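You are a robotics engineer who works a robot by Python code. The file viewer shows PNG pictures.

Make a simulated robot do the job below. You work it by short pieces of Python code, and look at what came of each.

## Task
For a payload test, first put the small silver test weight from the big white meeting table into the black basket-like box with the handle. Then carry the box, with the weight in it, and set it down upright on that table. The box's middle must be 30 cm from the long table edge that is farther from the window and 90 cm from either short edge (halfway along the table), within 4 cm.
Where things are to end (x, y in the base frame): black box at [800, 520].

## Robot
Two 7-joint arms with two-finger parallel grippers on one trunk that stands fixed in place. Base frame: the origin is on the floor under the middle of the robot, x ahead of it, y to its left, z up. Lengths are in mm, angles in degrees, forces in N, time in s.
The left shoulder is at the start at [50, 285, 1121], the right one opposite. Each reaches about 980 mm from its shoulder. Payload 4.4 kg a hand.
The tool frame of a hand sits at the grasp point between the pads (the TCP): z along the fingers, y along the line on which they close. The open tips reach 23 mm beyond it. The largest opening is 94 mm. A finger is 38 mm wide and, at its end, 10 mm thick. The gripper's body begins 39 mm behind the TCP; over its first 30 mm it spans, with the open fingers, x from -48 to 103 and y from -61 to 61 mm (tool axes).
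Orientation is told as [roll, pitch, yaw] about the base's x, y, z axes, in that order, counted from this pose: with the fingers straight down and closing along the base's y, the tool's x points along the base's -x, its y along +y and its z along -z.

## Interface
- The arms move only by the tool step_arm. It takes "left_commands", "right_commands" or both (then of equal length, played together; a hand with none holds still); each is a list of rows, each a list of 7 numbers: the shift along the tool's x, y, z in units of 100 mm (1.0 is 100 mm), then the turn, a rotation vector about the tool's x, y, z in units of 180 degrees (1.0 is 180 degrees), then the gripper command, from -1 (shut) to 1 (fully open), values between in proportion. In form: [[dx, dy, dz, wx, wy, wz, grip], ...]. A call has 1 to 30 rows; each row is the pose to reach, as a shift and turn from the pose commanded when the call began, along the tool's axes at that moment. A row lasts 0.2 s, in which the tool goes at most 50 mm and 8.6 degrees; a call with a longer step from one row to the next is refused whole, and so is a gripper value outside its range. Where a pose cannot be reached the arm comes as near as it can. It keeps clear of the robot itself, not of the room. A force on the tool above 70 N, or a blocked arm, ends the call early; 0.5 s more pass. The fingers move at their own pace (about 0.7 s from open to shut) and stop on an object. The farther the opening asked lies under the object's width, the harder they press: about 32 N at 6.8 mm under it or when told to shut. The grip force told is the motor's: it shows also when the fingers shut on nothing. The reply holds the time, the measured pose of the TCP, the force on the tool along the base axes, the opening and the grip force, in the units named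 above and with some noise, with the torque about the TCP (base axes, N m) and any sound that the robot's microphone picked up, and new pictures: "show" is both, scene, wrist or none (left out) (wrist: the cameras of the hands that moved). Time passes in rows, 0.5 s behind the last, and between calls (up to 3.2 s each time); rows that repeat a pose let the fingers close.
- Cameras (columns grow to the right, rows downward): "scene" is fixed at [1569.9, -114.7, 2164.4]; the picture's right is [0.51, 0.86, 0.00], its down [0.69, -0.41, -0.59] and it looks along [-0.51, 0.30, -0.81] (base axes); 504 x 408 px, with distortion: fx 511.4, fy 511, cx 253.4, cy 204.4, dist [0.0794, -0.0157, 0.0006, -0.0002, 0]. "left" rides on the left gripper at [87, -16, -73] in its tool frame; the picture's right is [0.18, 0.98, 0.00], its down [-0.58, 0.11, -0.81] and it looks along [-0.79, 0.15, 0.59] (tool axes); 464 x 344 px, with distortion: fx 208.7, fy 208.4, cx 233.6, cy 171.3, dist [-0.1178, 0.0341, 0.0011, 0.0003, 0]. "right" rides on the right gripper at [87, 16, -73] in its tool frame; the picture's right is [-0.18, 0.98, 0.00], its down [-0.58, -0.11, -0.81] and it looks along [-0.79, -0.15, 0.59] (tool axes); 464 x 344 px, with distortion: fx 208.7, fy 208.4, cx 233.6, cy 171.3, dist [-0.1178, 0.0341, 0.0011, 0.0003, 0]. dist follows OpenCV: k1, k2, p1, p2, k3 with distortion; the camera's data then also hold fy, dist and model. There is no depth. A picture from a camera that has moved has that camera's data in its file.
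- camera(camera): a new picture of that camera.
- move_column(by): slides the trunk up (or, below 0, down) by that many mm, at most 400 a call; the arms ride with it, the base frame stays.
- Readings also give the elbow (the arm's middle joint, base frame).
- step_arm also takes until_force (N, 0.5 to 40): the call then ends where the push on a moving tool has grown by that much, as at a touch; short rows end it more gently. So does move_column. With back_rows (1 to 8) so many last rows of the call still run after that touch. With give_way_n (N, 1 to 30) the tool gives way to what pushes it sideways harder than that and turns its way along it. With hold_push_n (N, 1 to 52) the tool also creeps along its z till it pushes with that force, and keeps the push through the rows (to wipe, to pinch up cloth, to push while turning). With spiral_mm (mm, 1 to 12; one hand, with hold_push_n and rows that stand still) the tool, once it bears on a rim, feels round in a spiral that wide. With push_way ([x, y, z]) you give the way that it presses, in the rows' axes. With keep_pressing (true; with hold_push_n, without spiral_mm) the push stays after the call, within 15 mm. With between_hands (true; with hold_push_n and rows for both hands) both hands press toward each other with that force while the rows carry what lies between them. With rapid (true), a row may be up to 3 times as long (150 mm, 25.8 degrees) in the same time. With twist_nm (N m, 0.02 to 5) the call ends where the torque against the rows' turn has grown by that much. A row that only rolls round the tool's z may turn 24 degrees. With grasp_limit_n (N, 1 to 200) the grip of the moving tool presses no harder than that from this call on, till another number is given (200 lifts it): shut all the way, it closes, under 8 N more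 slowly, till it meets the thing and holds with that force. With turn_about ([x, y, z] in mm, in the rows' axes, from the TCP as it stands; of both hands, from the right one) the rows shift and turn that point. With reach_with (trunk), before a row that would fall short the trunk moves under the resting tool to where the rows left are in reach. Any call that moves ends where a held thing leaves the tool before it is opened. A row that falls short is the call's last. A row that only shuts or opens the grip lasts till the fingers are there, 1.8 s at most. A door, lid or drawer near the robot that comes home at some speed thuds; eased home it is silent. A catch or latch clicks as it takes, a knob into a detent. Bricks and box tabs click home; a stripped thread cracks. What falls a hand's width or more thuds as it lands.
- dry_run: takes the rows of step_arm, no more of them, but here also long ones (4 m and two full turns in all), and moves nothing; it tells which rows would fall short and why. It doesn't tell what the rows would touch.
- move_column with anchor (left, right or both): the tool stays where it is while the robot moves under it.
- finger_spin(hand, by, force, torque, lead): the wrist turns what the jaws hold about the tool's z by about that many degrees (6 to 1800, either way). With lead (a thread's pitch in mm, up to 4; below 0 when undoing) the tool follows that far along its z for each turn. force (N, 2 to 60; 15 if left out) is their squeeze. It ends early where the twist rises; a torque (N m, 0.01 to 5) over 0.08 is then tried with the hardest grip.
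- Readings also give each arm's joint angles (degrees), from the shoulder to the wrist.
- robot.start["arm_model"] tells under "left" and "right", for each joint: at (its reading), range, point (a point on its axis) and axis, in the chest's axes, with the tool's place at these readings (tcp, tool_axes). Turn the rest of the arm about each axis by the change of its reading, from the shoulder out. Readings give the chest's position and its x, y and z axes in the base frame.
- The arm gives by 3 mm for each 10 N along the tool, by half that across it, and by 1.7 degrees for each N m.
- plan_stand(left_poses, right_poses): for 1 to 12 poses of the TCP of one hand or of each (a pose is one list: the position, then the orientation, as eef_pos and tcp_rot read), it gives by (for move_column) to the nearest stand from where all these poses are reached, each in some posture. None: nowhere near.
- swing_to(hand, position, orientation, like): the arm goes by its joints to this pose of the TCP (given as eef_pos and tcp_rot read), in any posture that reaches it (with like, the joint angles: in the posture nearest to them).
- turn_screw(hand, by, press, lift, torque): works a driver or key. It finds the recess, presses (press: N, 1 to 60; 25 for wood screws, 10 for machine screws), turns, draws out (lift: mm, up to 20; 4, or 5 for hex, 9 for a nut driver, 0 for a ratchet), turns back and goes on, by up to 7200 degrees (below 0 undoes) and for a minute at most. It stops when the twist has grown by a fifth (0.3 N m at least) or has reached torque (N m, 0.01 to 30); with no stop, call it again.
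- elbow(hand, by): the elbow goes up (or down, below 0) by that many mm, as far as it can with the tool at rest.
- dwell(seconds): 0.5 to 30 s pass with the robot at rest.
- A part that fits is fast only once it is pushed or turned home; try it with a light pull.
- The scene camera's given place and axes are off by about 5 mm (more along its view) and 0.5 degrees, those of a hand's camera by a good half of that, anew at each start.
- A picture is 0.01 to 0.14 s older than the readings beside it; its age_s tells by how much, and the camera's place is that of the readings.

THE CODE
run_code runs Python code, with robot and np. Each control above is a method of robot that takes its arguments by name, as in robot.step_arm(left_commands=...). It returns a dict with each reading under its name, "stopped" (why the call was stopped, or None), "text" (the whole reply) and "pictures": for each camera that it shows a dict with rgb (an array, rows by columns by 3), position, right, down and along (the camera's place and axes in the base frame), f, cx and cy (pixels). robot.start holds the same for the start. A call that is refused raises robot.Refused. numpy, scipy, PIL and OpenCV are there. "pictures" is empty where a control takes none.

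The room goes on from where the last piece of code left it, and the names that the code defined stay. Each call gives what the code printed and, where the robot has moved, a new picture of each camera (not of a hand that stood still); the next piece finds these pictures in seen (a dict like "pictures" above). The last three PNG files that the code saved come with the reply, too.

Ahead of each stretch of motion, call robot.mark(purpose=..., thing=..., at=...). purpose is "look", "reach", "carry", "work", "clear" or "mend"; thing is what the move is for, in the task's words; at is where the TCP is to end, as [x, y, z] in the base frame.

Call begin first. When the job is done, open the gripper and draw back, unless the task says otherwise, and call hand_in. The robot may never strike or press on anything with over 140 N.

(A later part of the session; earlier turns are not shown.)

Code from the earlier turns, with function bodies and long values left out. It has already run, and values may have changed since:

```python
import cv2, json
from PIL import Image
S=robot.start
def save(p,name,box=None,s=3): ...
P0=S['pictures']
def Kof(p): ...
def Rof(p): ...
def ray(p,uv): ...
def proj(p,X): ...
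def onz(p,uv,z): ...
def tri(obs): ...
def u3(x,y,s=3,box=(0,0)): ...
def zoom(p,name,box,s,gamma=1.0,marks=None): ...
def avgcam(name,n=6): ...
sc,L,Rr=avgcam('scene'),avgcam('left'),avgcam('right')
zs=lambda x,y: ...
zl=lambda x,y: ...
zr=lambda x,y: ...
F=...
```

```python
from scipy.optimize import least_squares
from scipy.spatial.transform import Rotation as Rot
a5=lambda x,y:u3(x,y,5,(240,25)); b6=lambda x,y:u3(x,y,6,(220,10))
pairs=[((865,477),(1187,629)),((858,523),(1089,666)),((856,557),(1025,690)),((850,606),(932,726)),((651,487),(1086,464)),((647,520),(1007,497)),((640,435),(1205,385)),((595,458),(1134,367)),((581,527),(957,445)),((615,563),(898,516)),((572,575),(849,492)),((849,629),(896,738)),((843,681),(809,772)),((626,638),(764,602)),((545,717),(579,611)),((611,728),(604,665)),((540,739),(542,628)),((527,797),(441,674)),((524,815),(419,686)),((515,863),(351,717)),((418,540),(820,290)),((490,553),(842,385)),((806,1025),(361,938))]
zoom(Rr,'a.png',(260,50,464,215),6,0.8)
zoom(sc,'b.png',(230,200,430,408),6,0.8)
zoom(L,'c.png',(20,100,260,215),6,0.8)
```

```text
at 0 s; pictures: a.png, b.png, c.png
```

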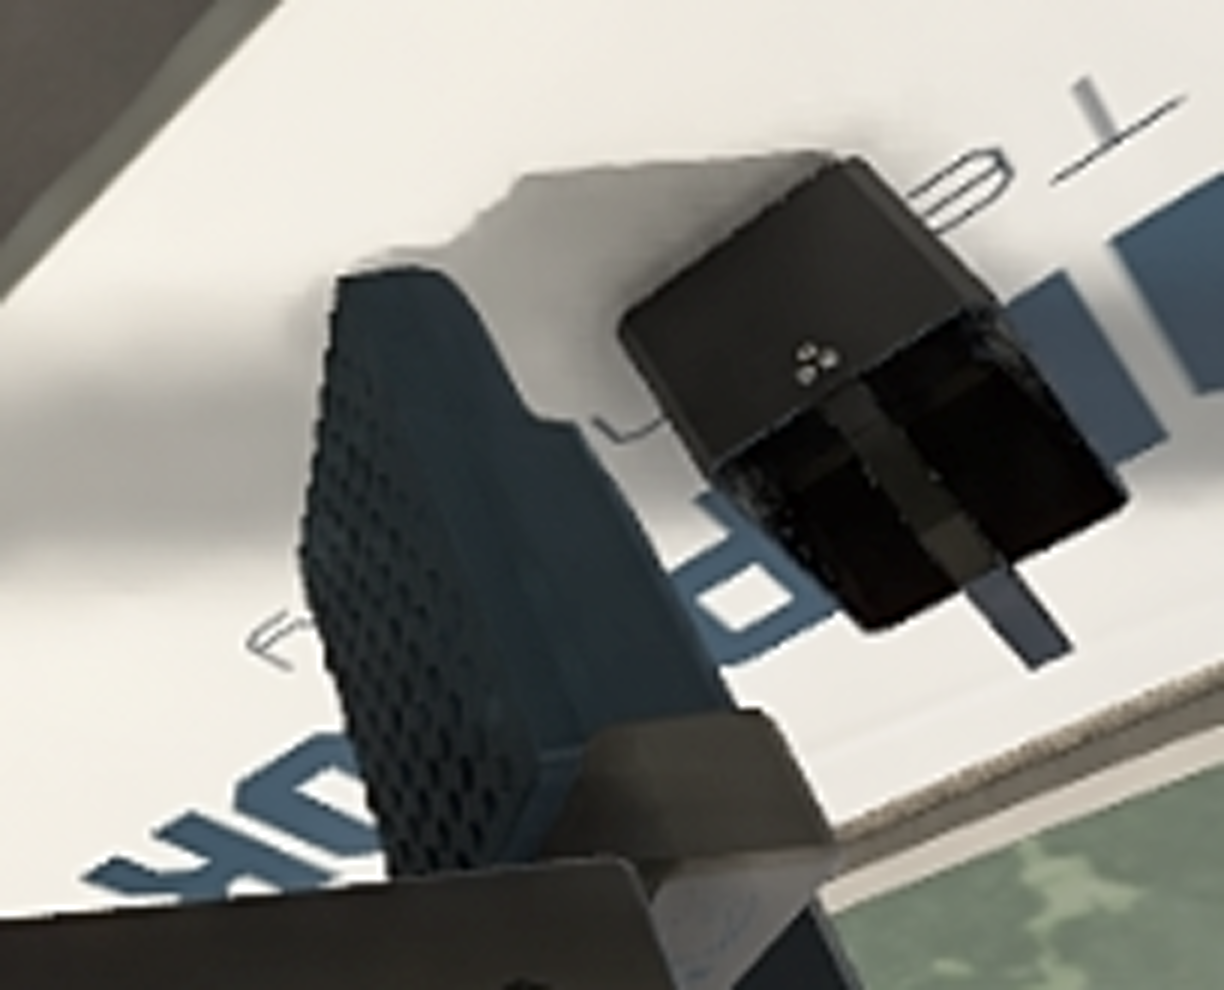

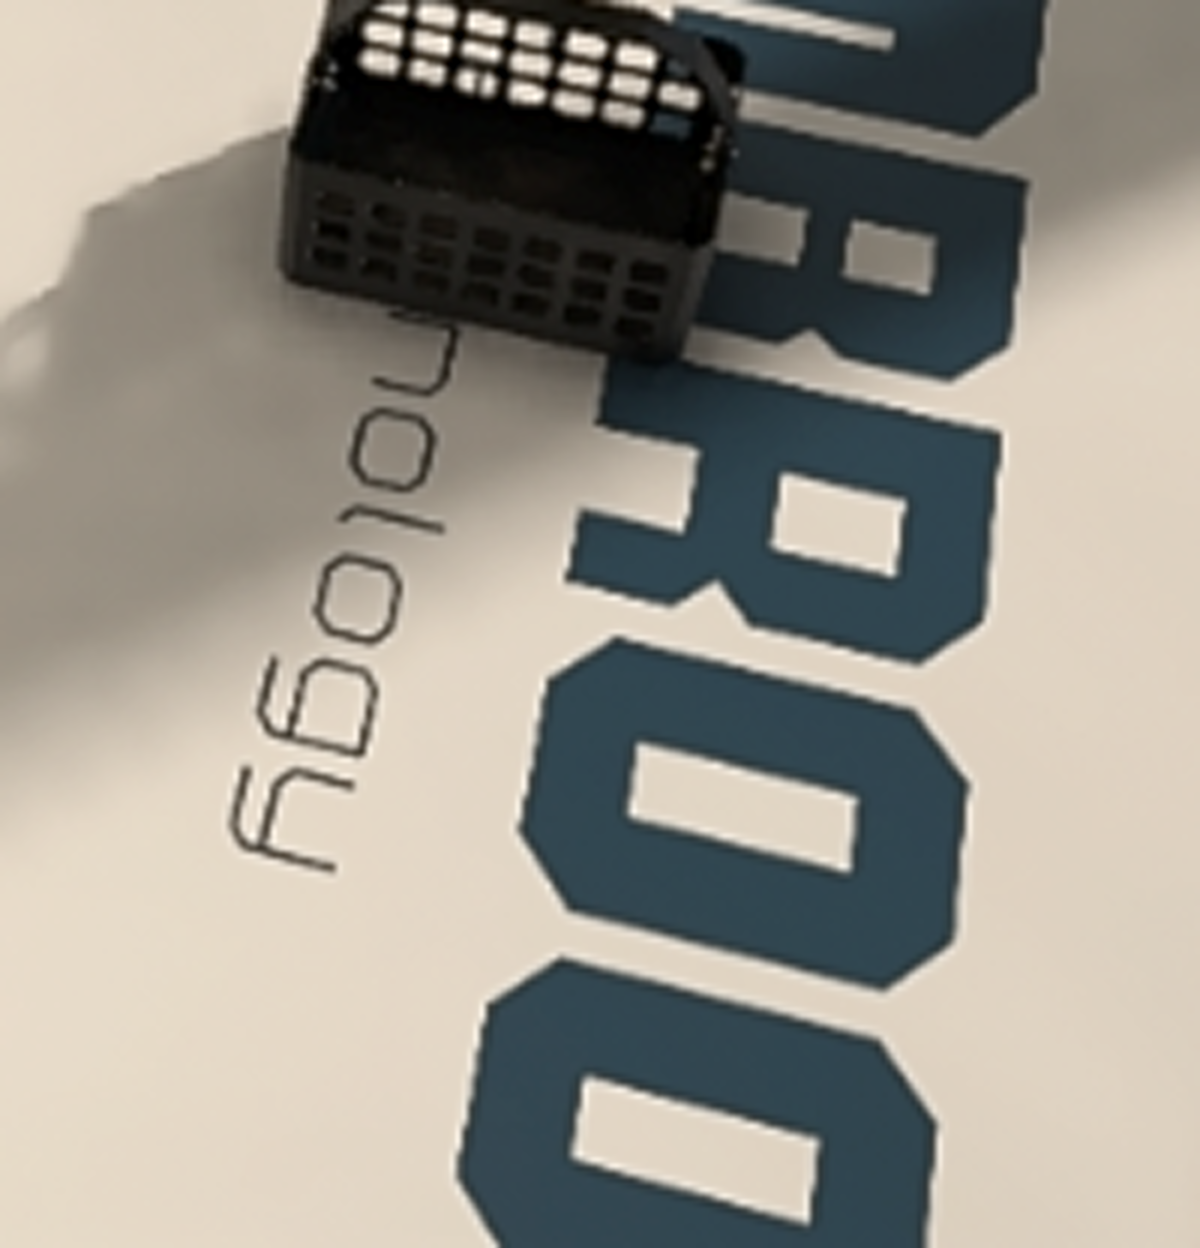

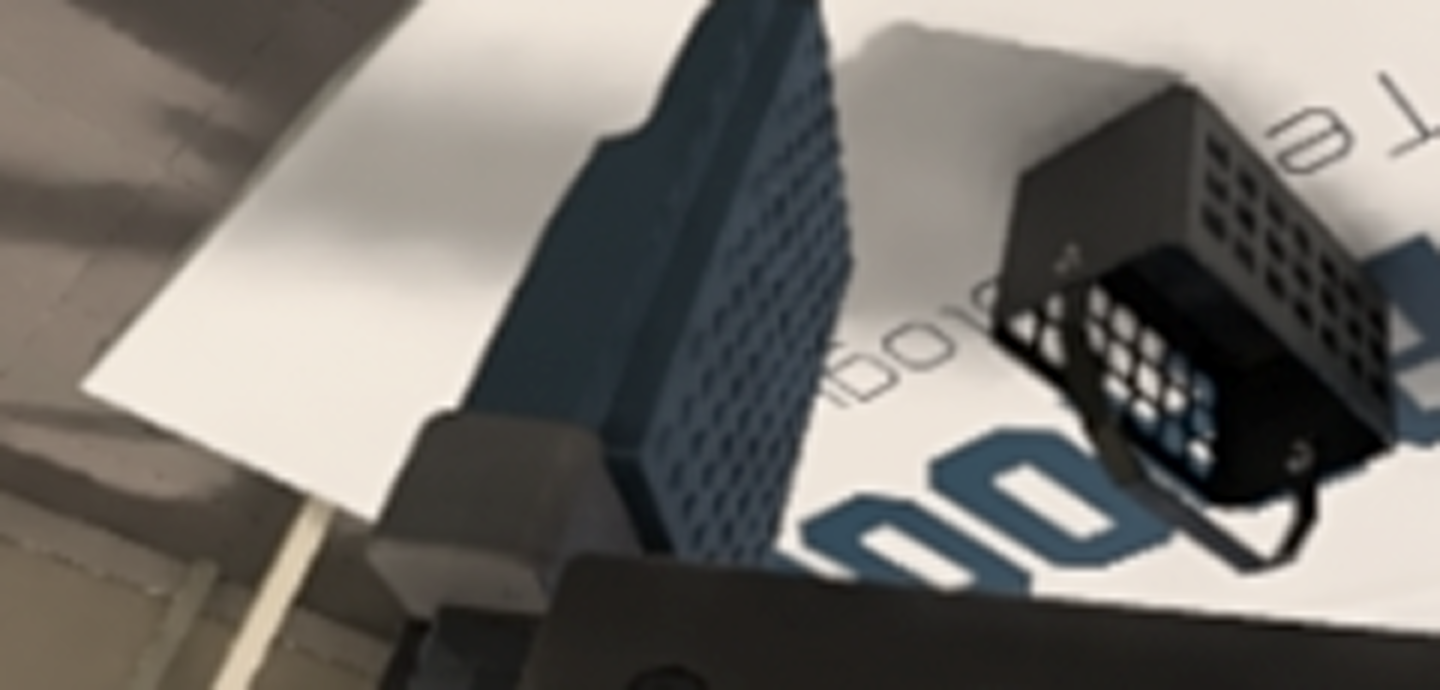

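```python
ra=lambda x,y:u3(x,y,6,(260,50)); sb=lambda x,y:u3(x,y,6,(230,200)); lc=lambda x,y:u3(x,y,6,(20,100))
cams={'s':sc,'l':L,'r':Rr}
TP=[[('s',a5(*a)),('l',b6(*b))] for a,b in pairs]
TP+=[[('s',sb(*a)),('r',ra(*b))] for a,b in [((781,473),(758,562)),((906,501),(795,598)),((896,578),(737,631)),((770,546),(697,600)),((1029,182),(1168,437)),((565,579),(693,500)),((571,1158),(293,789))]]
TP+=[[('s',sb(*a)),('l',lc(*b))] for a,b in [((637,741),(1033,461)),((858,797),(1117,528)),((850,873),(1077,540)),((627,817),(994,472)),((584,1075),(880,524)),((571,1158),(843,533))]]
TP+=[[('l',lc(80,385)),('r',u3(559,547))],[('l',zl(880,228)),('r',zr(955,135))],[('l',zl(875,390)),('r',zr(872,350))],[('l',b6(257,755)),('r',ra(1109,242))]]
def adj(p,d):
    q=dict(p); R=Rot.from_rotvec(np.radians(d[3:])).as_matrix()
    q['position']=p['position']+d[:3]
    for k in ('right','down','along'): q[k]=R@p[k]
    return q
def res(x,ret=False):
    C={k:adj(cams[k],x[6*i:6*i+6]) for i,k in enumerate('slr')}; z=x[18]
    r=[]
    for j,o in enumerate(TP):
        X=[x[19+2*j],x[20+2*j],z]
        for k,uv in o: r+=list((proj(C[k],X)[0]-uv)/0.35)
    pr=np.r_[x[:3]/4,x[3:6]/.35,x[6:9]/2,x[9:12]/.2,x[12:15]/2,x[15:18]/.2]
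    if ret: return C,np.array(r)
    return np.r_[r,pr]
x0=np.r_[np.zeros(18),755,np.concatenate([onz(cams[o[0][0]],o[0][1],755)[:2] for o in TP])]
so=least_squares(res,x0,loss='soft_l1')
C,r=res(so.x,True);print(so.x[:19].round(2),np.abs(r).max(),r.std())
print('sd',np.sqrt(np.diag(np.linalg.inv(so.jac.T@so.jac)))[:19].round(2))
zt=so.x[18]
m={id(P0['scene']):'s',id(P0['left']):'l',id(P0['right']):'r',id(sc):'s',id(L):'l',id(Rr):'r'}
for k,o in F.items(): print(k,tri([(C[m[id(p)]],uv) for p,uv in o]))
print('wtop',tri([(C['s'],zs(168,172)),(C['l'],u3(625,480,18,(230,20)))]))
print('wbase',onz(C['s'],zs(165,228),zt),onz(C['l'],u3(603,355,18,(230,20)),zt))
c1=onz(C['s'],a5(141,72),zt);c2=onz(C['s'],a5(1305,257),zt);c3=onz(C['l'],lc(80,385),zt);c3r=onz(C['r'],u3(559,547),zt); e=onz(C['s'],u3(378,1223),zt)
print(c1,c2,c3,c3r,e,np.linalg.norm(c1-c3),np.linalg.norm(c1-c2))
u=(c3-c1)/np.linalg.norm(c3-c1); n=np.array([-u[1],u[0],0]); print(u,(c1+c3)/2+300*n, (e-c1)@n,(c2-c1)@u)
```

```text
[ 5.5000e-01  4.8000e-01 -5.1000e-01  3.9000e-01 -6.1000e-01 -3.6000e-01
 -2.7100e+00 -2.6000e-01  9.2000e-01 -1.0000e-01 -1.0000e-01  3.0000e-02
  2.1800e+00  1.4000e-01 -7.6000e-01  2.0000e-01  7.0000e-02 -1.1000e-01
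  7.4833e+02] 65.25380617877984 5.310091865024888
sd [3.95 3.7  3.92 0.16 0.15 0.17 3.2  1.93 2.06 0.12 0.15 0.15 2.93 1.88
 1.98 0.16 0.15 0.16 3.57]
rivet (array([833.6, 442. , 858.7]), [0.5, 0.5])
rim near - (array([879.5, 404.6, 875.3]), [1.9, 3.4, 3.3])
rim near + (array([795.9, 492.3, 876. ]), [1.9, 3.2, 1.9])
rim far + (array([941.6, 638.1, 873.6]), [1.3, 2.1, 1.6])
rim far - (array([1028.7,  551.5,  870.3]), [1.4, 2.4, 3.1])
bot near - (array([881. , 404.1, 756.1]), [0.8, 2.3, 2.6])
bot near + (array([790.9, 489.9, 761.4]), [0.4, 0.4])
h near + (array([869. , 490. , 961.3]), [1.0, 0.9, 1.7])
h far + (array([943.1, 563. , 959.7]), [0.7, 1.6, 1.1])
h near - (array([882.1, 480.4, 960.5]), [1.9, 1.9])
h far - (array([955.6, 551.4, 960. ]), [1.3, 1.3])
T (array([812.6, 630. , 748.6]), [0.9, 0.9])
Bc (array([887.7, 649.3, 749. ]), [0.5, 0.5])
wtop (array([554.3, 572. , 787.3]), [0.4, 0.4])
wbase [550.707497   574.81310191 748.32513084] [552.7514171  571.91796705 748.32513084]
[-49.10591336 945.60465204 748.32513084] [ 649.47453773 1638.56245077  748.32513084] [1221.06233846 -326.3917637   748.32513084] [1222.40900418 -328.25897542  748.32513084] [1090.81464121 -198.08340787  748.32513084] 1797.5823401377506 983.9741650425578
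[ 7.06598092e-01 -7.07615105e-01 -6.32443005e-17] [798.26274394 521.58587178 748.32513084] -1.502798492443925 3.268208597182153
at 0 s; pictures: none, as the robot has not moved
```

```python
rr=np.abs(r.reshape(-1,4)).max(1); print(np.where(rr>4),rr.round(1))
TP=[o for o,e in zip(TP,rr) if e<6]
x0=np.r_[np.zeros(18),750,np.concatenate([onz(cams[o[0][0]],o[0][1],750)[:2] for o in TP])]
so=least_squares(res,x0,loss='soft_l1');C,r=res(so.x,True);print(so.x[:19].round(2),np.abs(r).max(),r.std())
dS=so.x[:6].copy()
R0=np.diag([-1.,1,-1])
def Rtool(rpy): return Rot.from_euler('xyz',rpy,degrees=True).as_matrix()@R0
def drawbox(p,im,box,s,T,R,lo,hi,col):
    import itertools
    V=np.array(list(itertools.product(*zip(lo,hi))),float); W=T+V@R.T; q=(proj(p,W)-box[:2]+.5)*s-.5
    for i in range(8):
        for j in range(i):
            if bin(i^j).count('1')==1: cv2.line(im,tuple(q[i].round().astype(int)),tuple(q[j].round().astype(int)),col,1)
def zim(p,box,s,g=0.6):
    im=p['rgb'][box[1]:box[3],box[0]:box[2]].astype(float)/255
    return cv2.resize((255*im**g).astype(np.uint8),None,fx=s,fy=s,interpolation=cv2.INTER_CUBIC)
for nm,h,box in (('a.png','left',(190,0,270,70)),('b.png','right',(45,55,130,130))):
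    im=zim(C['s'],box,10); im2=im.copy()
    T=np.array(S[h+'_eef_pos']);R=Rtool(S[h+'_tcp_rot'])
    drawbox(C['s'],im2,box,10,T,R,(-48,-61,-69),(103,61,-39),(255,0,0))
    drawbox(C['s'],im2,box,10,T,R,(-19,47,-39),(19,57,23),(0,255,0))
    drawbox(C['s'],im2,box,10,T,R,(-19,-57,-39),(19,-47,23),(0,255,0))
    Image.fromarray(np.hstack([im,im2])).save(nm)
box=(0,0,464,344)
im=zim(L,box,3);T=np.array(S['left_eef_pos']);R=Rtool(S['left_tcp_rot'])
drawbox(L,im,box,3,T,R,(-19,47,-39),(19,57,23),(0,255,0))
drawbox(L,im,box,3,T,R,(-19,-57,-39),(19,-47,23),(0,255,0))
Image.fromarray(im).save('c.png')
```

```text
(array([28, 35]),) [ 0.7  0.1  0.6  0.3  0.5  0.1  0.6  0.9  0.2  0.3  0.3  0.9  0.3  0.7
  0.3  0.7  0.3  1.9  1.7  1.7  0.7  0.3  0.4  0.4  0.4  0.4  1.7  0.9
 65.3  1.2  2.8  2.1  1.4  3.3  2.3  6.1  0.3  1.   0.5  1.4]
[ 1.190e+00  6.800e-01 -6.600e-01  4.200e-01 -6.200e-01 -2.800e-01
 -2.750e+00 -6.100e-01  1.020e+00 -1.000e-01 -1.200e-01  1.000e-02
  1.790e+00  4.200e-01 -8.000e-01  2.100e-01  2.000e-02 -1.200e-01
  7.492e+02] 3.6723565642023464 0.6772300351064116
at 0 s; pictures: a.png, b.png, c.png
```

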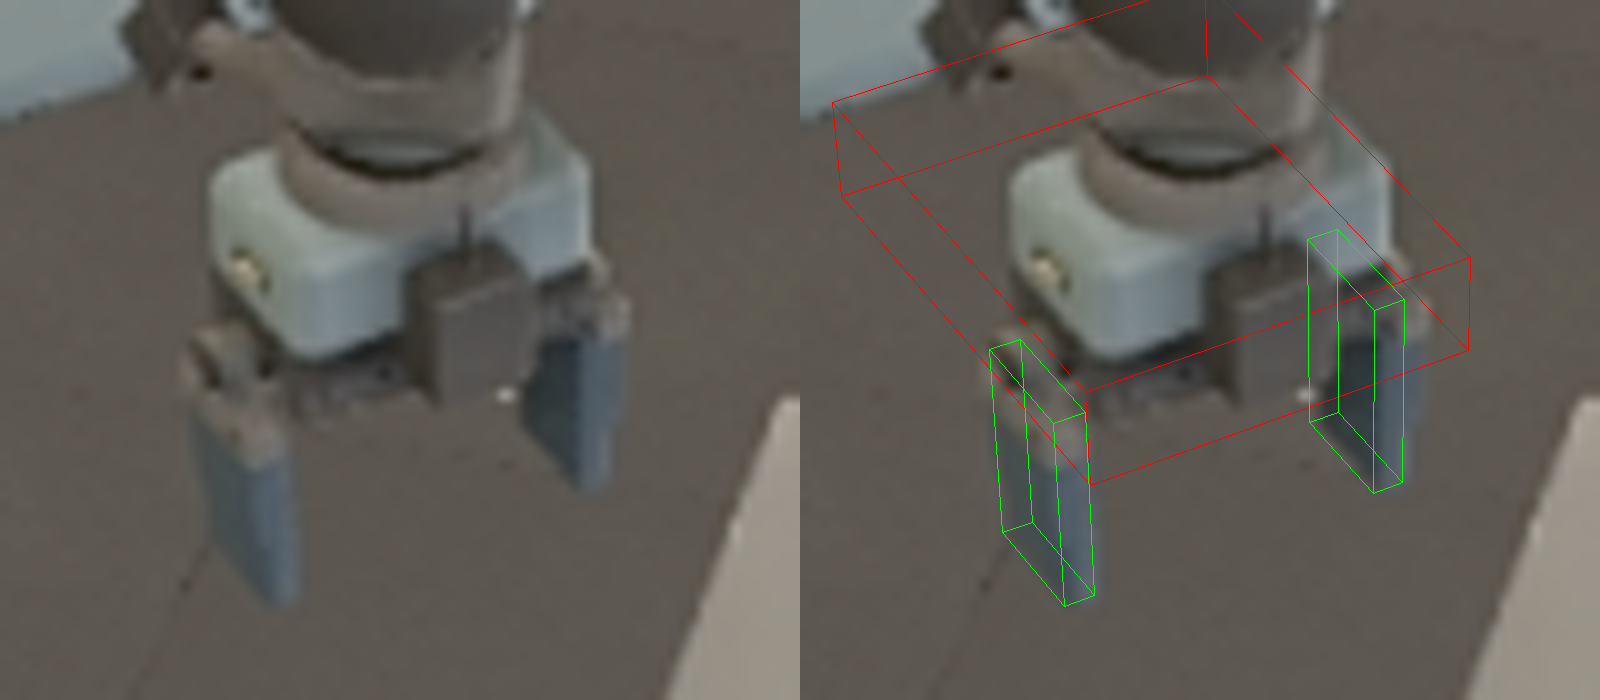

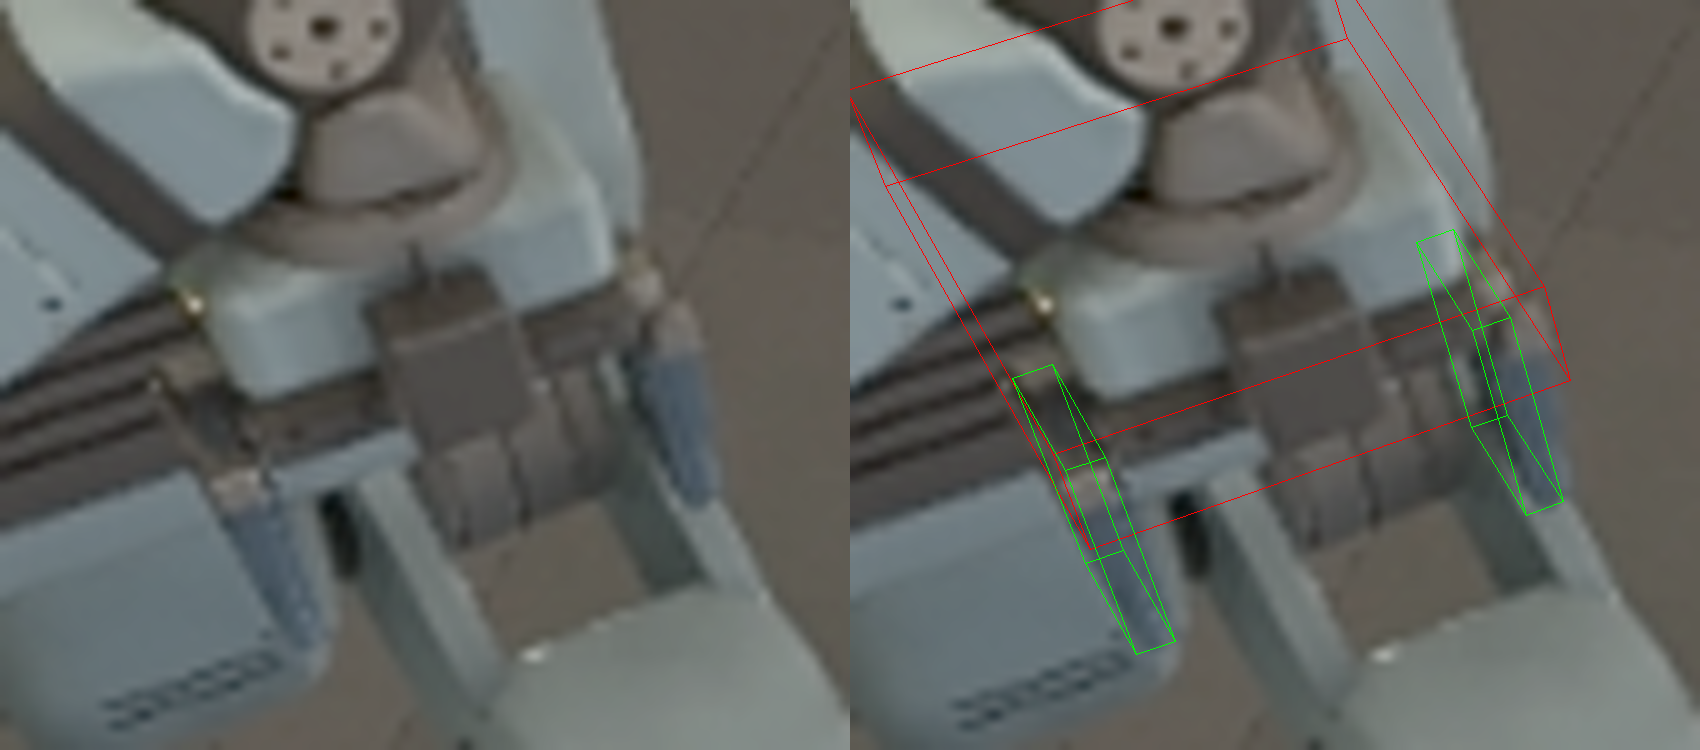

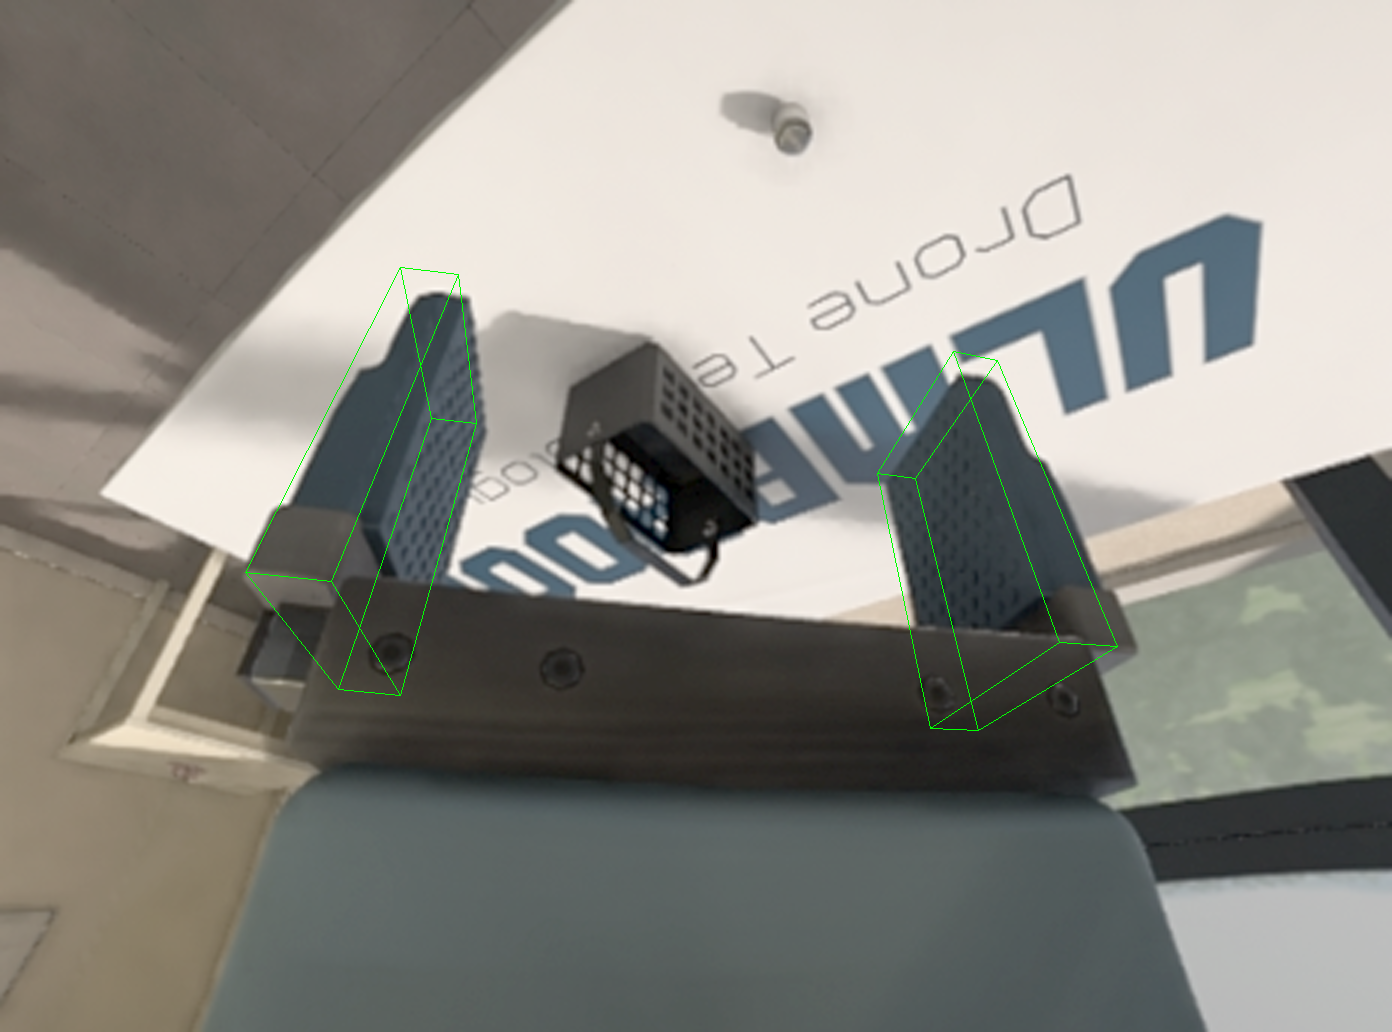

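```python
T=np.array(S['left_eef_pos']);R=Rtool(S['left_tcp_rot'])
def toolray(p,uv,T,R):
    o,d=ray(p,uv); return R.T@(o-T),R.T@d
def at(o,d,ax,v): return (o+d*(v-o[ax])/d[ax]).round(1)
for nm,uv in [('rail fl',(343,577)),('rail fr',(1087,637))]: print(nm,at(*toolray(L,u3(*uv),T,R),2,-39))
for nm,uv in [('rail bl',(290,742)),('rail br',(1138,785))]: print(nm,at(*toolray(L,u3(*uv),T,R),0,22))
for nm,uv in [('body l',(290,795)),('body r',(1125,815)),('body mid',(700,790)),('body l2',(203,1030)),('body r2',(1200,1030))]: print(nm,[at(*toolray(L,u3(*uv),T,R),0,x) for x in (26,30,34)])
for nm,uv,y in [('tip l near',(468,297),-47),('tip l far',(487,432),-47),('tip r near',(958,375),47),('tip r far',(886,478),47),('pad l base',(381,525),-47)]: print(nm,at(*toolray(L,u3(*uv),T,R),1,y))
# scene view of the left gripper
zz=lambda x,y:u3(x,y,10,(190,0))
for nm,uv,ax,v in [('block top l',(436,305),0,-48),('block top r',(535,275),0,-48),('block bot l',(443,410),0,-48),('block bot r',(538,375),0,-48),('body corner top',(310,262),1,-42),('body corner bot',(312,360),1,-42),('body back top',(212,175),1,-42),('cam',(120,35),0,100),('cam2',(150,90),0,85)]:
    print(nm,at(*toolray(C['s'],zz(*uv),T,R),ax,v))
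B0=np.array([911.5,521.5]); ax_=np.array([1,1])/2**.5; lat=np.array([-1,1])/2**.5
def bx(X): X=np.array(X); return np.round([(X[:2]-B0)@ax_,(X[:2]-B0)@lat,X[2]],1)
for k,o in F.items():
    X,e=tri([(C[m[id(p)]],uv) for p,uv in o]); print(k,bx(X),e)
```

```text
rail fl [ 20.2 -45.3 -39. ]
rail fr [ 21.1  50.  -39. ]
rail bl [ 22.  -44.  -58.2]
rail br [ 22.   48.8 -58.9]
body l [array([ 26. , -40.8, -63.6]), array([ 30. , -39.1, -64.3]), array([ 34. , -37.5, -65. ])]
body r [array([ 26. ,  41.6, -63. ]), array([ 30. ,  37.8, -63.7]), array([ 34. ,  34. , -64.5])]
body mid [array([ 26. ,  -5. , -60.9]), array([ 30. ,  -5.7, -61.8]), array([ 34. ,  -6.5, -62.6])]
body l2 [array([ 26. , -41.3, -79.8]), array([ 30. , -39.7, -79.4]), array([ 34., -38., -79.])]
body r2 [array([ 26. ,  41.7, -81.5]), array([ 30. ,  37.9, -81. ]), array([ 34. ,  34. , -80.5])]
tip l near [ 10.9 -47.   27.6]
tip l far [-29.4 -47.   30.2]
tip r near [17.9 47.  17.2]
tip r far [-15.7  47.   18.7]
pad l base [ 10.8 -47.  -25.4]
block top l [-48.  -13.7 -79.7]
block top r [-48.   17.6 -78.2]
block bot l [-48.  -12.2 -45.7]
block bot r [-48.   18.4 -46. ]
body corner top [-29.2 -42.  -91.3]
body corner bot [-27.6 -42.  -59.6]
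body back top [ 28.  -42.  -83.9]
cam [100.  -33.2 -82.9]
cam2 [ 85.  -32.1 -74. ]
rivet [-112.1   -1.   859.8] [0.5, 0.5]
rim near - [-105.3  -60.3  875.5] [1.7, 3.1, 3.0]
rim near + [-102.5   60.7  876.3] [2.0, 3.0, 1.4]
rim far + [103.5  61.  874.1] [1.3, 2.3, 1.9]
rim far - [103.9 -61.9 870.8] [1.2, 2.2, 2.8]
bot near - [-104.6  -61.7  756.4] [0.7, 2.2, 2.4]
bot near + [-108.3   62.9  762.6] [0.5, 0.5]
h near + [-52.4   7.6 961.6] [1.3, 1.1, 2.1]
h far + [ 51.5   6.8 960.1] [0.7, 1.7, 1.2]
h near - [-50.8  -8.  961.5] [2.0, 2.0]
h far - [ 51.1  -9.8 961.1] [1.4, 1.4]
T [  5.9 146.5 749.9] [0.9, 0.9]
Bc [ 72.4 107.1 750.4] [0.4, 0.4]
at 0 s; pictures: none, as the robot has not moved
```

```python
def boxW(P,B=None,ang=45):
    B=B0 if B is None else B
    P=np.atleast_2d(np.array(P,float)); a=np.radians(ang); u=np.array([np.cos(a),np.sin(a)]);v=np.array([-u[1],u[0]])
    return np.c_[B+P[:,:1]*u+P[:,1:2]*v,P[:,2]]
def rrect(a,b,r,z):
    pts=[]
    for i,(sx,sy) in enumerate([(1,1),(-1,1),(-1,-1),(1,-1)]):
        for t in np.linspace(0,90,4)+90*i: pts.append([sx*(a-r)+r*np.cos(np.radians(t)),sy*(b-r)+r*np.sin(np.radians(t)),z])
    return np.array(pts+[pts[0]])
HP=[(-106,855),(-106,890),(-90,928),(-52,961),(52,961),(90,928),(106,890),(106,855)]
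def boxlines():
    return [rrect(110,65,10,875),rrect(110,65,10,750),np.array([[s,9.5,z] for s,z in HP]),np.array([[s,-9.5,z] for s,z in HP])]
def overlay(p,box,s,lines,g=0.5,col=(255,0,0)):
    im=zim(p,box,s,g)
    for l in lines:
        l=np.array(l,float); l=np.concatenate([np.linspace(l[i],l[i+1],6) for i in range(len(l)-1)])
        q=(proj(p,l)-box[:2]+.5)*s-.5
        cv2.polylines(im,[q.round().astype(np.int32)],False,col,1)
    return im
ls=[boxW(l) for l in boxlines()]
Image.fromarray(overlay(C['s'],(268,185,362,270),12,ls)).save('a.png')
Image.fromarray(overlay(C['l'],(175,105,265,205),11,ls)).save('b.png')
Image.fromarray(overlay(C['r'],(355,65,455,170),10,ls)).save('c.png')
```

```text
at 0 s; pictures: a.png, b.png, c.png
```

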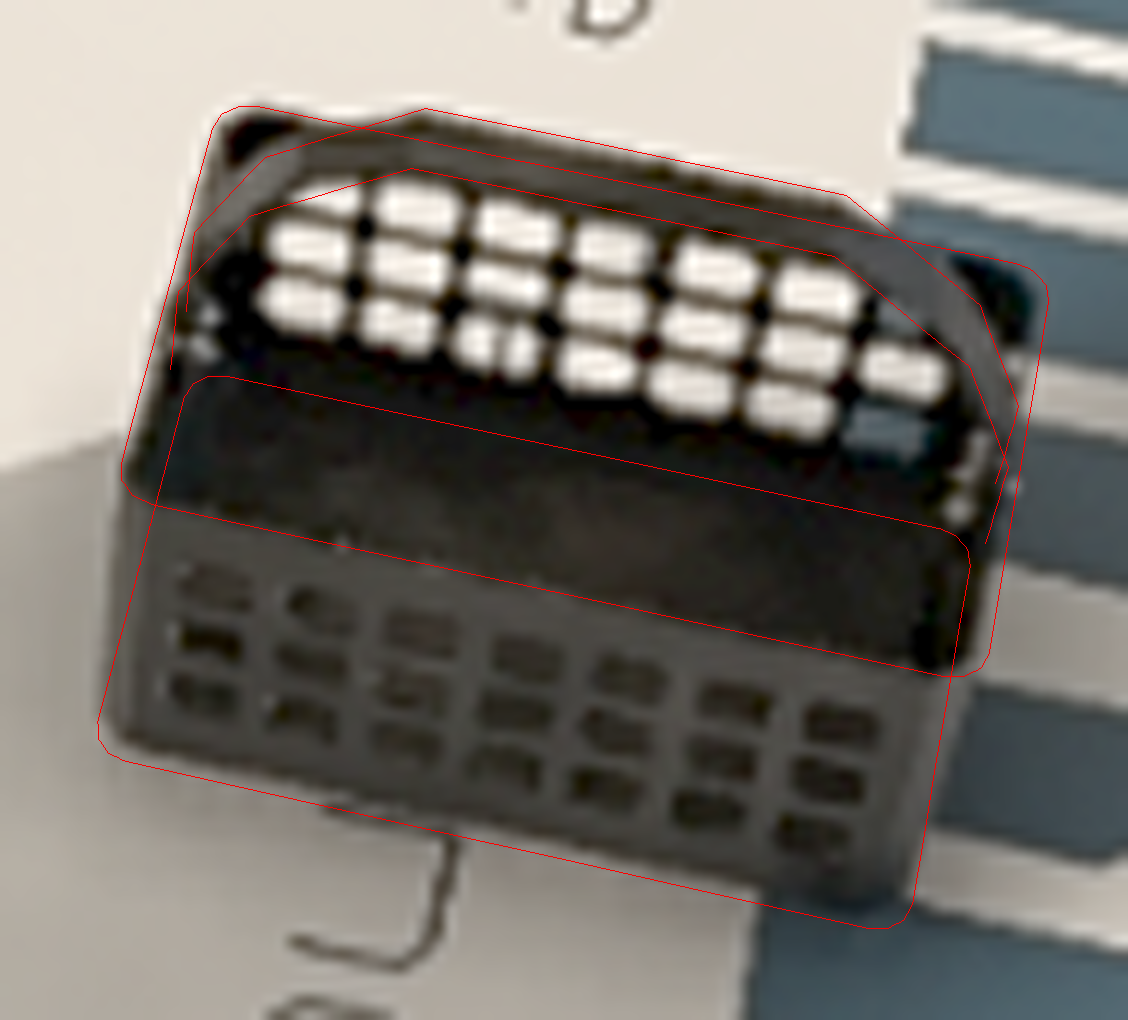

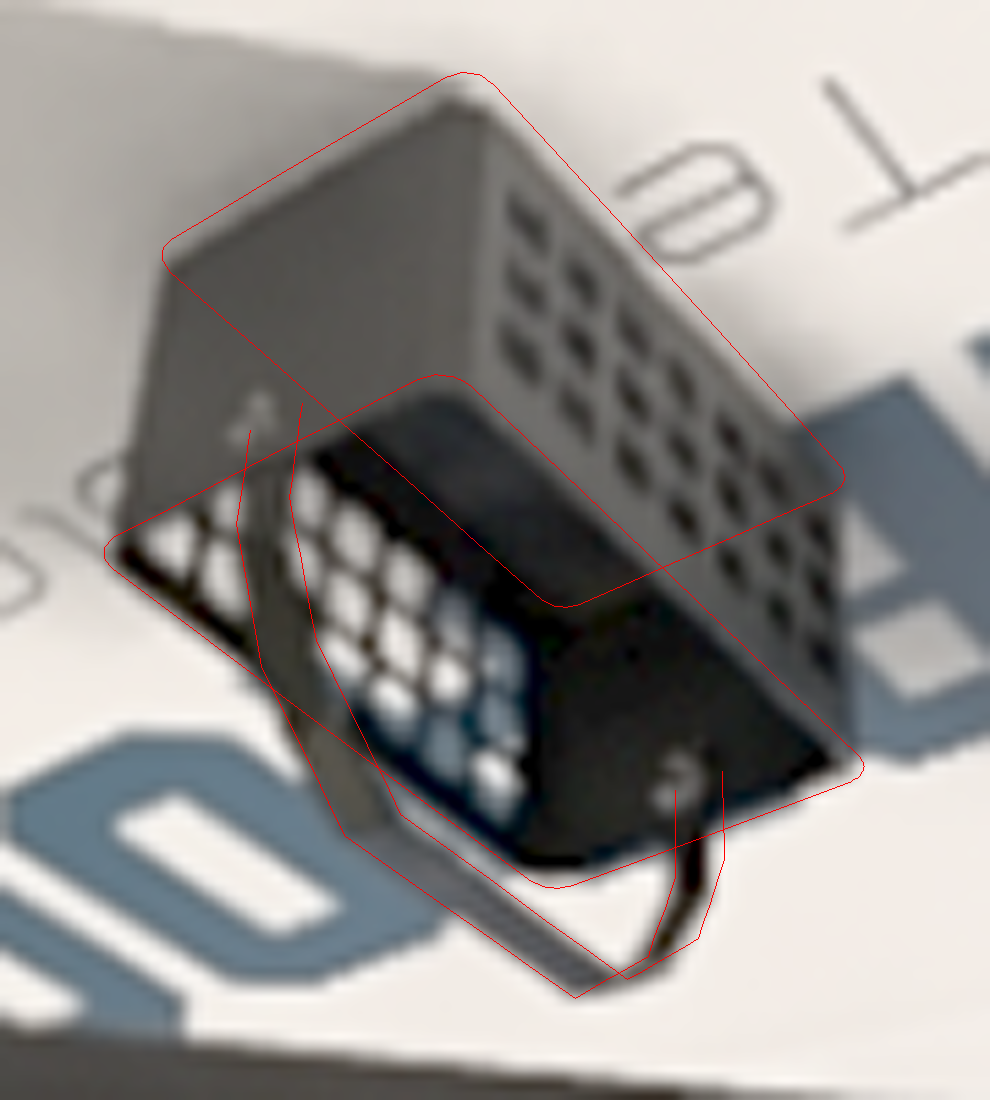

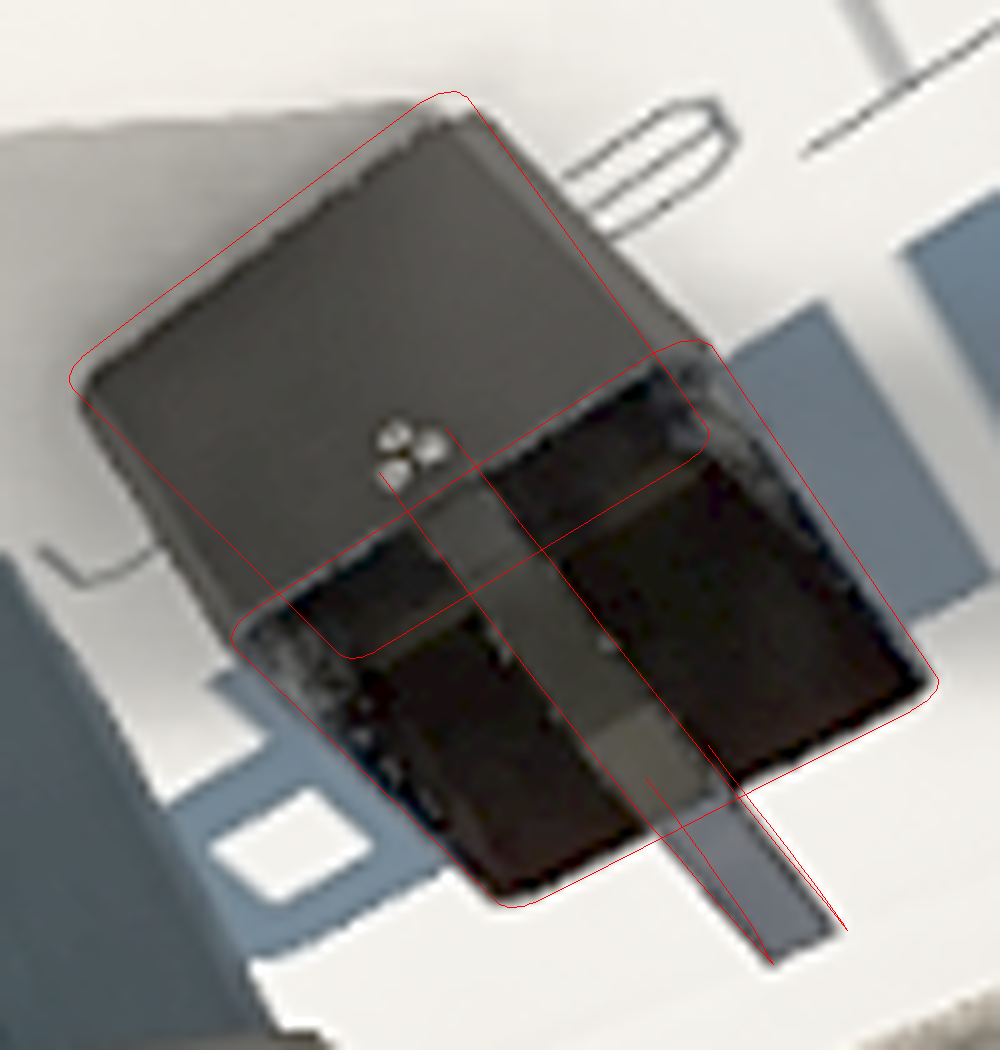

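```python
def circ(c,r,z): t=np.linspace(0,2*np.pi,25); return np.c_[c[0]+r*np.cos(t),c[1]+r*np.sin(t),np.full(25,z)]
W0=np.array([553.5,572.5])
ls=[circ(W0,15,750),circ(W0,15,783),circ(W0,10,797)]
Image.fromarray(np.hstack([overlay(C['s'],(252,142,282,172),24,ls,1),overlay(C['l'],(248,28,278,58),24,ls,1)])).save('a.png')
HP=[(-104,855),(-102,890),(-92,922),(-74,946),(-52,961),(52,961),(74,946),(92,922),(102,890),(104,855)]
def dens(l,step=3):
    l=np.array(l,float); return np.concatenate([np.linspace(l[i],l[i+1],max(2,int(np.linalg.norm(l[i+1]-l[i])/step)+1)) for i in range(len(l)-1)])
BP=[dens(rrect(107,63,8,874)),dens(rrect(103,59,6,874))]+[dens(rrect(103,59,6,z),5) for z in (860,845,830,815,800)]+[dens(rrect(107,63,8,z),5) for z in (860,845,830)]
BP+=[dens([[s,t,z-dz] for s,z in HP]) for t in (-9,9) for dz in (0,4)]
BP=np.concatenate(BP)
def gboxes(w):
    h=w/2
    return [((-19,h,-39),(19,h+14,0)),((-19,-h-14,-39),(19,-h,0)),((-19,h,0),(19,h+10,23)),((-19,-h-10,0),(19,-h,23)),
     ((-24,-49,-60),(24,49,-39)),((-31,-44,-93),(31,44,-60)),((-48,-17,-81),(-28,19,-45)),((-37,-37,-118),(37,37,-92)),((-40,-42,-200),(40,42,-118)),
     ((64,-40,-102),(103,8,-54)),((30,-35,-118),(90,5,-78))]
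def clear(T,R,w,pts,detail=False):
    q=(pts-T)@R; out=[]
    for lo,hi in gboxes(w):
        lo=np.array(lo);hi=np.array(hi);d=np.abs(q-(lo+hi)/2)-(hi-lo)/2
        out.append((np.linalg.norm(np.maximum(d,0),axis=1)+np.minimum(d.max(1),0)).min())
    return np.array(out) if detail else min(out)
def Rt(yaw,tilt,roll=0): return Rot.from_euler('z',yaw,degrees=True).as_matrix()@Rot.from_euler('y',-tilt,degrees=True).as_matrix()@Rot.from_euler('x',roll,degrees=True).as_matrix()@R0
print(Rt(-45,30).round(2))
PW=boxW(BP)
from scipy.optimize import minimize
def solve(yaw,tilt,cl=5,reach=805):
    R=Rt(yaw,tilt);best=None
    def cons(x):
        T=boxW(x)[0]; wr=T-162*R[:,2]
        return np.r_[clear(T,R,42,PW,True)-cl,reach-np.hypot(wr[0]-50,wr[1]-285)]
    for s0 in (-40,0):
        o=minimize(lambda x:x[2],[s0,32,885],constraints={'type':'ineq','fun':cons},bounds=[(-80,60),(0,50),(780,950)],method='SLSQP')
        if cons(o.x).min()>-.3 and (best is None or o.x[2]<best[2]): best=o.x
    if best is None: return None
    T=boxW(best)[0];wr=T-162*R[:,2]
    return best.round(0),'tip',round(best[2]-23*np.cos(np.radians(tilt))-0*19*np.sin(np.radians(tilt))),'reach',round(np.hypot(wr[0]-50,wr[1]-285))
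for yaw in (-45,-35,-25,-15):
    for tilt in (20,25,30,35,40,45): print(yaw,tilt,solve(yaw,tilt))
```

```text
[[-0.61  0.71  0.35]
 [ 0.61  0.71 -0.35]
 [-0.5   0.   -0.87]]
-45 20 (array([-50.,  44., 902.]), 'tip', 881, 'reach', 803)
-45 25 (array([-46.,  34., 877.]), 'tip', 857, 'reach', 805)
-45 30 (array([-47.,  21., 857.]), 'tip', 837, 'reach', 805)
-45 35 (array([-46.,  11., 855.]), 'tip', 837, 'reach', 805)
-45 40 (array([-40.,  20., 865.]), 'tip', 847, 'reach', 802)
-45 45 (array([-33.,  19., 868.]), 'tip', 852, 'reach', 805)
-35 20 None
-35 25 (array([-57.,  39., 898.]), 'tip', 877, 'reach', 783)
-35 30 (array([-36.,  15., 857.]), 'tip', 837, 'reach', 805)
-35 35 (array([-38.,  14., 861.]), 'tip', 842, 'reach', 797)
-35 40 (array([-38.,  14., 865.]), 'tip', 847, 'reach', 791)
-35 45 (array([-38.,  14., 868.]), 'tip', 852, 'reach', 785)
-25 20 None
-25 25 (array([-24.,  37., 906.]), 'tip', 885, 'reach', 805)
-25 30 (array([-14.,  37., 901.]), 'tip', 881, 'reach', 805)
-25 35 (array([-59.,  31., 889.]), 'tip', 871, 'reach', 758)
-25 40 (array([ -9.,   9., 865.]), 'tip', 847, 'reach', 805)
-25 45 (array([ -1.,  10., 868.]), 'tip', 852, 'reach', 805)
-15 20 None
-15 25 None
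-15 30 (array([-62.,  50., 908.]), 'tip', 888, 'reach', 747)
-15 35 (array([  2.,  33., 899.]), 'tip', 881, 'reach', 803)
-15 40 (array([ 17.,  50., 909.]), 'tip', 891, 'reach', 801)
-15 45 (array([-48.,  24., 888.]), 'tip', 872, 'reach', 743)
at 0 s; pictures: a.png
```

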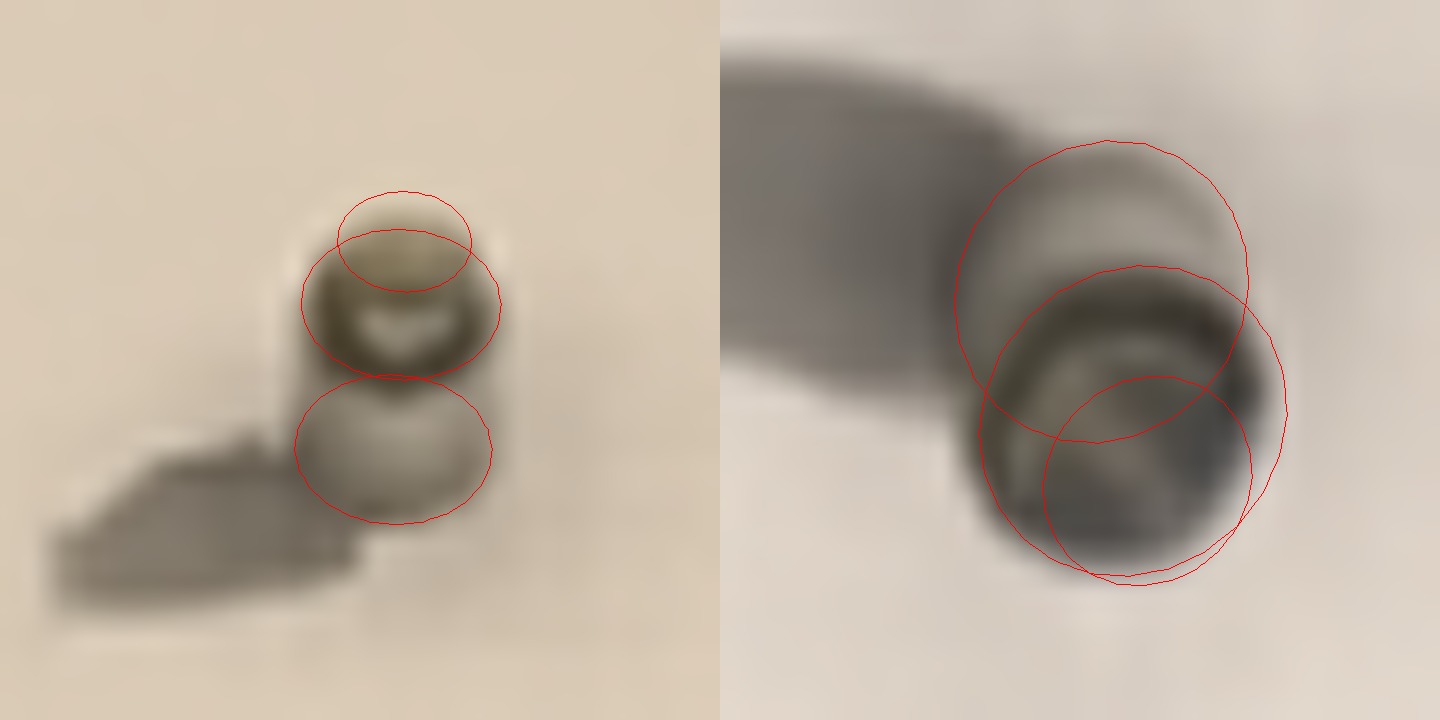

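```python
rng=np.random.default_rng(0); out=[]
def objw(x):
    R=Rt(*x[3:]); T=boxW(x[:3])[0]
    return min((T+R@[sx,0,23])[2] for sx in (-14,14))
def consw(x,cl=5,reach=806):
    R=Rt(*x[3:]); T=boxW(x[:3])[0]; wr=T-162*R[:,2]
    return np.r_[clear(T,R,42,PW,True)-cl,reach-np.hypot(wr[0]-50,wr[1]-285)]
for i in range(60):
    yaw=rng.uniform(-180,180); 
    lean=np.radians(rng.uniform(-60,90)); a=rng.uniform(20,45)
    zd=np.array([np.cos(lean)*np.sin(np.radians(a)),np.sin(lean)*np.sin(np.radians(a)),-np.cos(np.radians(a))])
    q=Rot.from_euler('z',-yaw,degrees=True).apply(zd)
    x=[rng.uniform(-60,30),rng.uniform(-30,30),rng.uniform(850,900),yaw,np.degrees(np.arctan2(q[0],-q[2])),np.degrees(np.arcsin(q[1]))]
    o=minimize(objw,x,constraints={'type':'ineq','fun':consw},bounds=[(-85,85),(-45,45),(780,950),(-200,200),(-70,70),(-60,60)],method='SLSQP',options={'maxiter':60})
    if consw(o.x).min()>-.5: out.append((round(o.fun),o.x.round(0)))
for o in sorted(out,key=lambda o:o[0])[:14]: print(o)
def rpy(R): return Rot.from_matrix(R@R0.T).as_euler('xyz',degrees=True)
def pose(T,R): return [float(v) for v in np.r_[T,rpy(R)]]
print(robot.plan_stand(left_poses=[pose([553,572,800],Rt(-40,30)),pose(boxW([-42,18,857])[0],Rt(-40,30)),pose([911,521,957],Rt(45,45)),pose([800,520,957],Rt(45,45))])['text'])
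```

```text
(816, array([-36.,  13., 843., -45.,  25.,   7.]))
(816, array([-34.,  14., 843., -45.,  24.,   8.]))
(818, array([-21.,  -7., 845., -45.,  36.,  12.]))
(833, array([-58.,  21., 860., -45.,  33.,   0.]))
(844, array([-57.,  21., 869., 121., -21., -21.]))
(847, array([-33.,  19., 872., 135., -50.,   0.]))
(847, array([-58.,  15., 873., 116., -40., -15.]))
(847, array([-59.,  18., 873., 120., -37., -16.]))
(847, array([-28.,  19., 872., 135., -50.,  -0.]))
(847, array([-28.,  19., 872., 135., -50.,  -0.]))
(847, array([-60.,  19., 872., 135., -50.,  -0.]))
(849, array([-46.,   7., 876., 135., -45.,   0.]))
(852, array([-30.,  11., 878., 128., -28., -11.]))
(853, array([ -8.,   0., 879., 134., -39., -14.]))
by: None
at 0 s; pictures: scene
```

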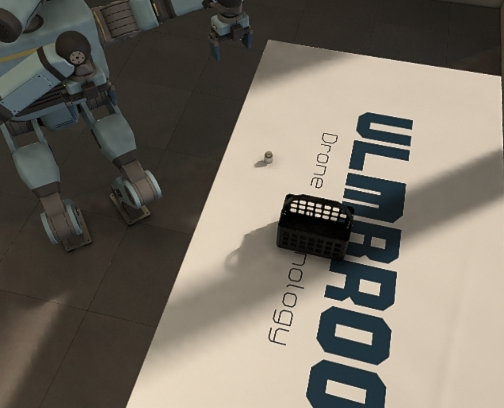

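```python
def ps(*P):
    r_=robot.plan_stand(left_poses=[pose(T,R) for T,R in P]); return r_.get('by',r_['text'])
def wd(T,R): wr=np.array(T)-162*R[:,2]; return round(np.hypot(wr[0]-50,wr[1]-285)),round(wr[2])
for T,R in [([553,572,800],Rt(-40,30)),(boxW([-42,18,857])[0],Rt(-40,30)),(boxW([-58,18,857])[0],Rt(-40,32)),(boxW([-50,13,850])[0],Rt(-45,28,10)),(boxW([-60,13,850])[0],Rt(-40,30,15)),([911,521,957],Rt(45,45)),([911,521,957],Rt(45,55)),([911,521,957],Rt(45,65)),([800,520,957],Rt(45,45))]:
    print(np.round(T),rpy(R).round(),wd(T,R),ps((T,R)))
AM=S['arm_model']['left']
def fk(q,AM=AM):
    Rm=np.eye(3);t=np.zeros(3);pts=[]
    for i in range(7):
        p=np.array(AM['point'][i]);a=np.array(AM['axis'][i]);a=a/np.linalg.norm(a)
        pts.append(Rm@p+t)
        Ri=Rot.from_rotvec(a*np.radians(q[i]-AM['at'][i])).as_matrix()
        t=Rm@(p-Ri@p)+t;Rm=Rm@Ri
    return Rm@np.array(AM['tcp'])+t,Rm@np.array(AM['tool_axes']).T,np.array(pts)
for e in (2,5,10,15,20,25,30,40):
    q=list(AM['at']);q[3]=e;P=fk(q)[2];print(e,np.linalg.norm(P[5]-P[1]).round(1))
```

```text
[553 572 800] [ -0. -30. -40.] (556, 940) 0.0
[869. 505. 857.] [ -0. -30. -40.] (804, 997) None
[858. 493. 857.] [  0. -32. -40.] (787, 994) None
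[867. 495. 850.] [ 10. -28. -45.] (783, 991) None
[860. 488. 850.] [ 15. -30. -40.] (756, 986) -100.0
[911 521 957] [  0. -45.  45.] (795, 1072) None
[911 521 957] [  0. -55.  45.] (780, 1050) None
[911 521 957] [ -0. -65.  45.] (769, 1025) 0.0
[800 520 957] [  0. -45.  45.] (686, 1072) 0.0
2 820.5
5 820.9
10 820.3
15 818.2
20 814.4
25 809.2
30 802.4
40 784.2
at 0 s; pictures: scene
```

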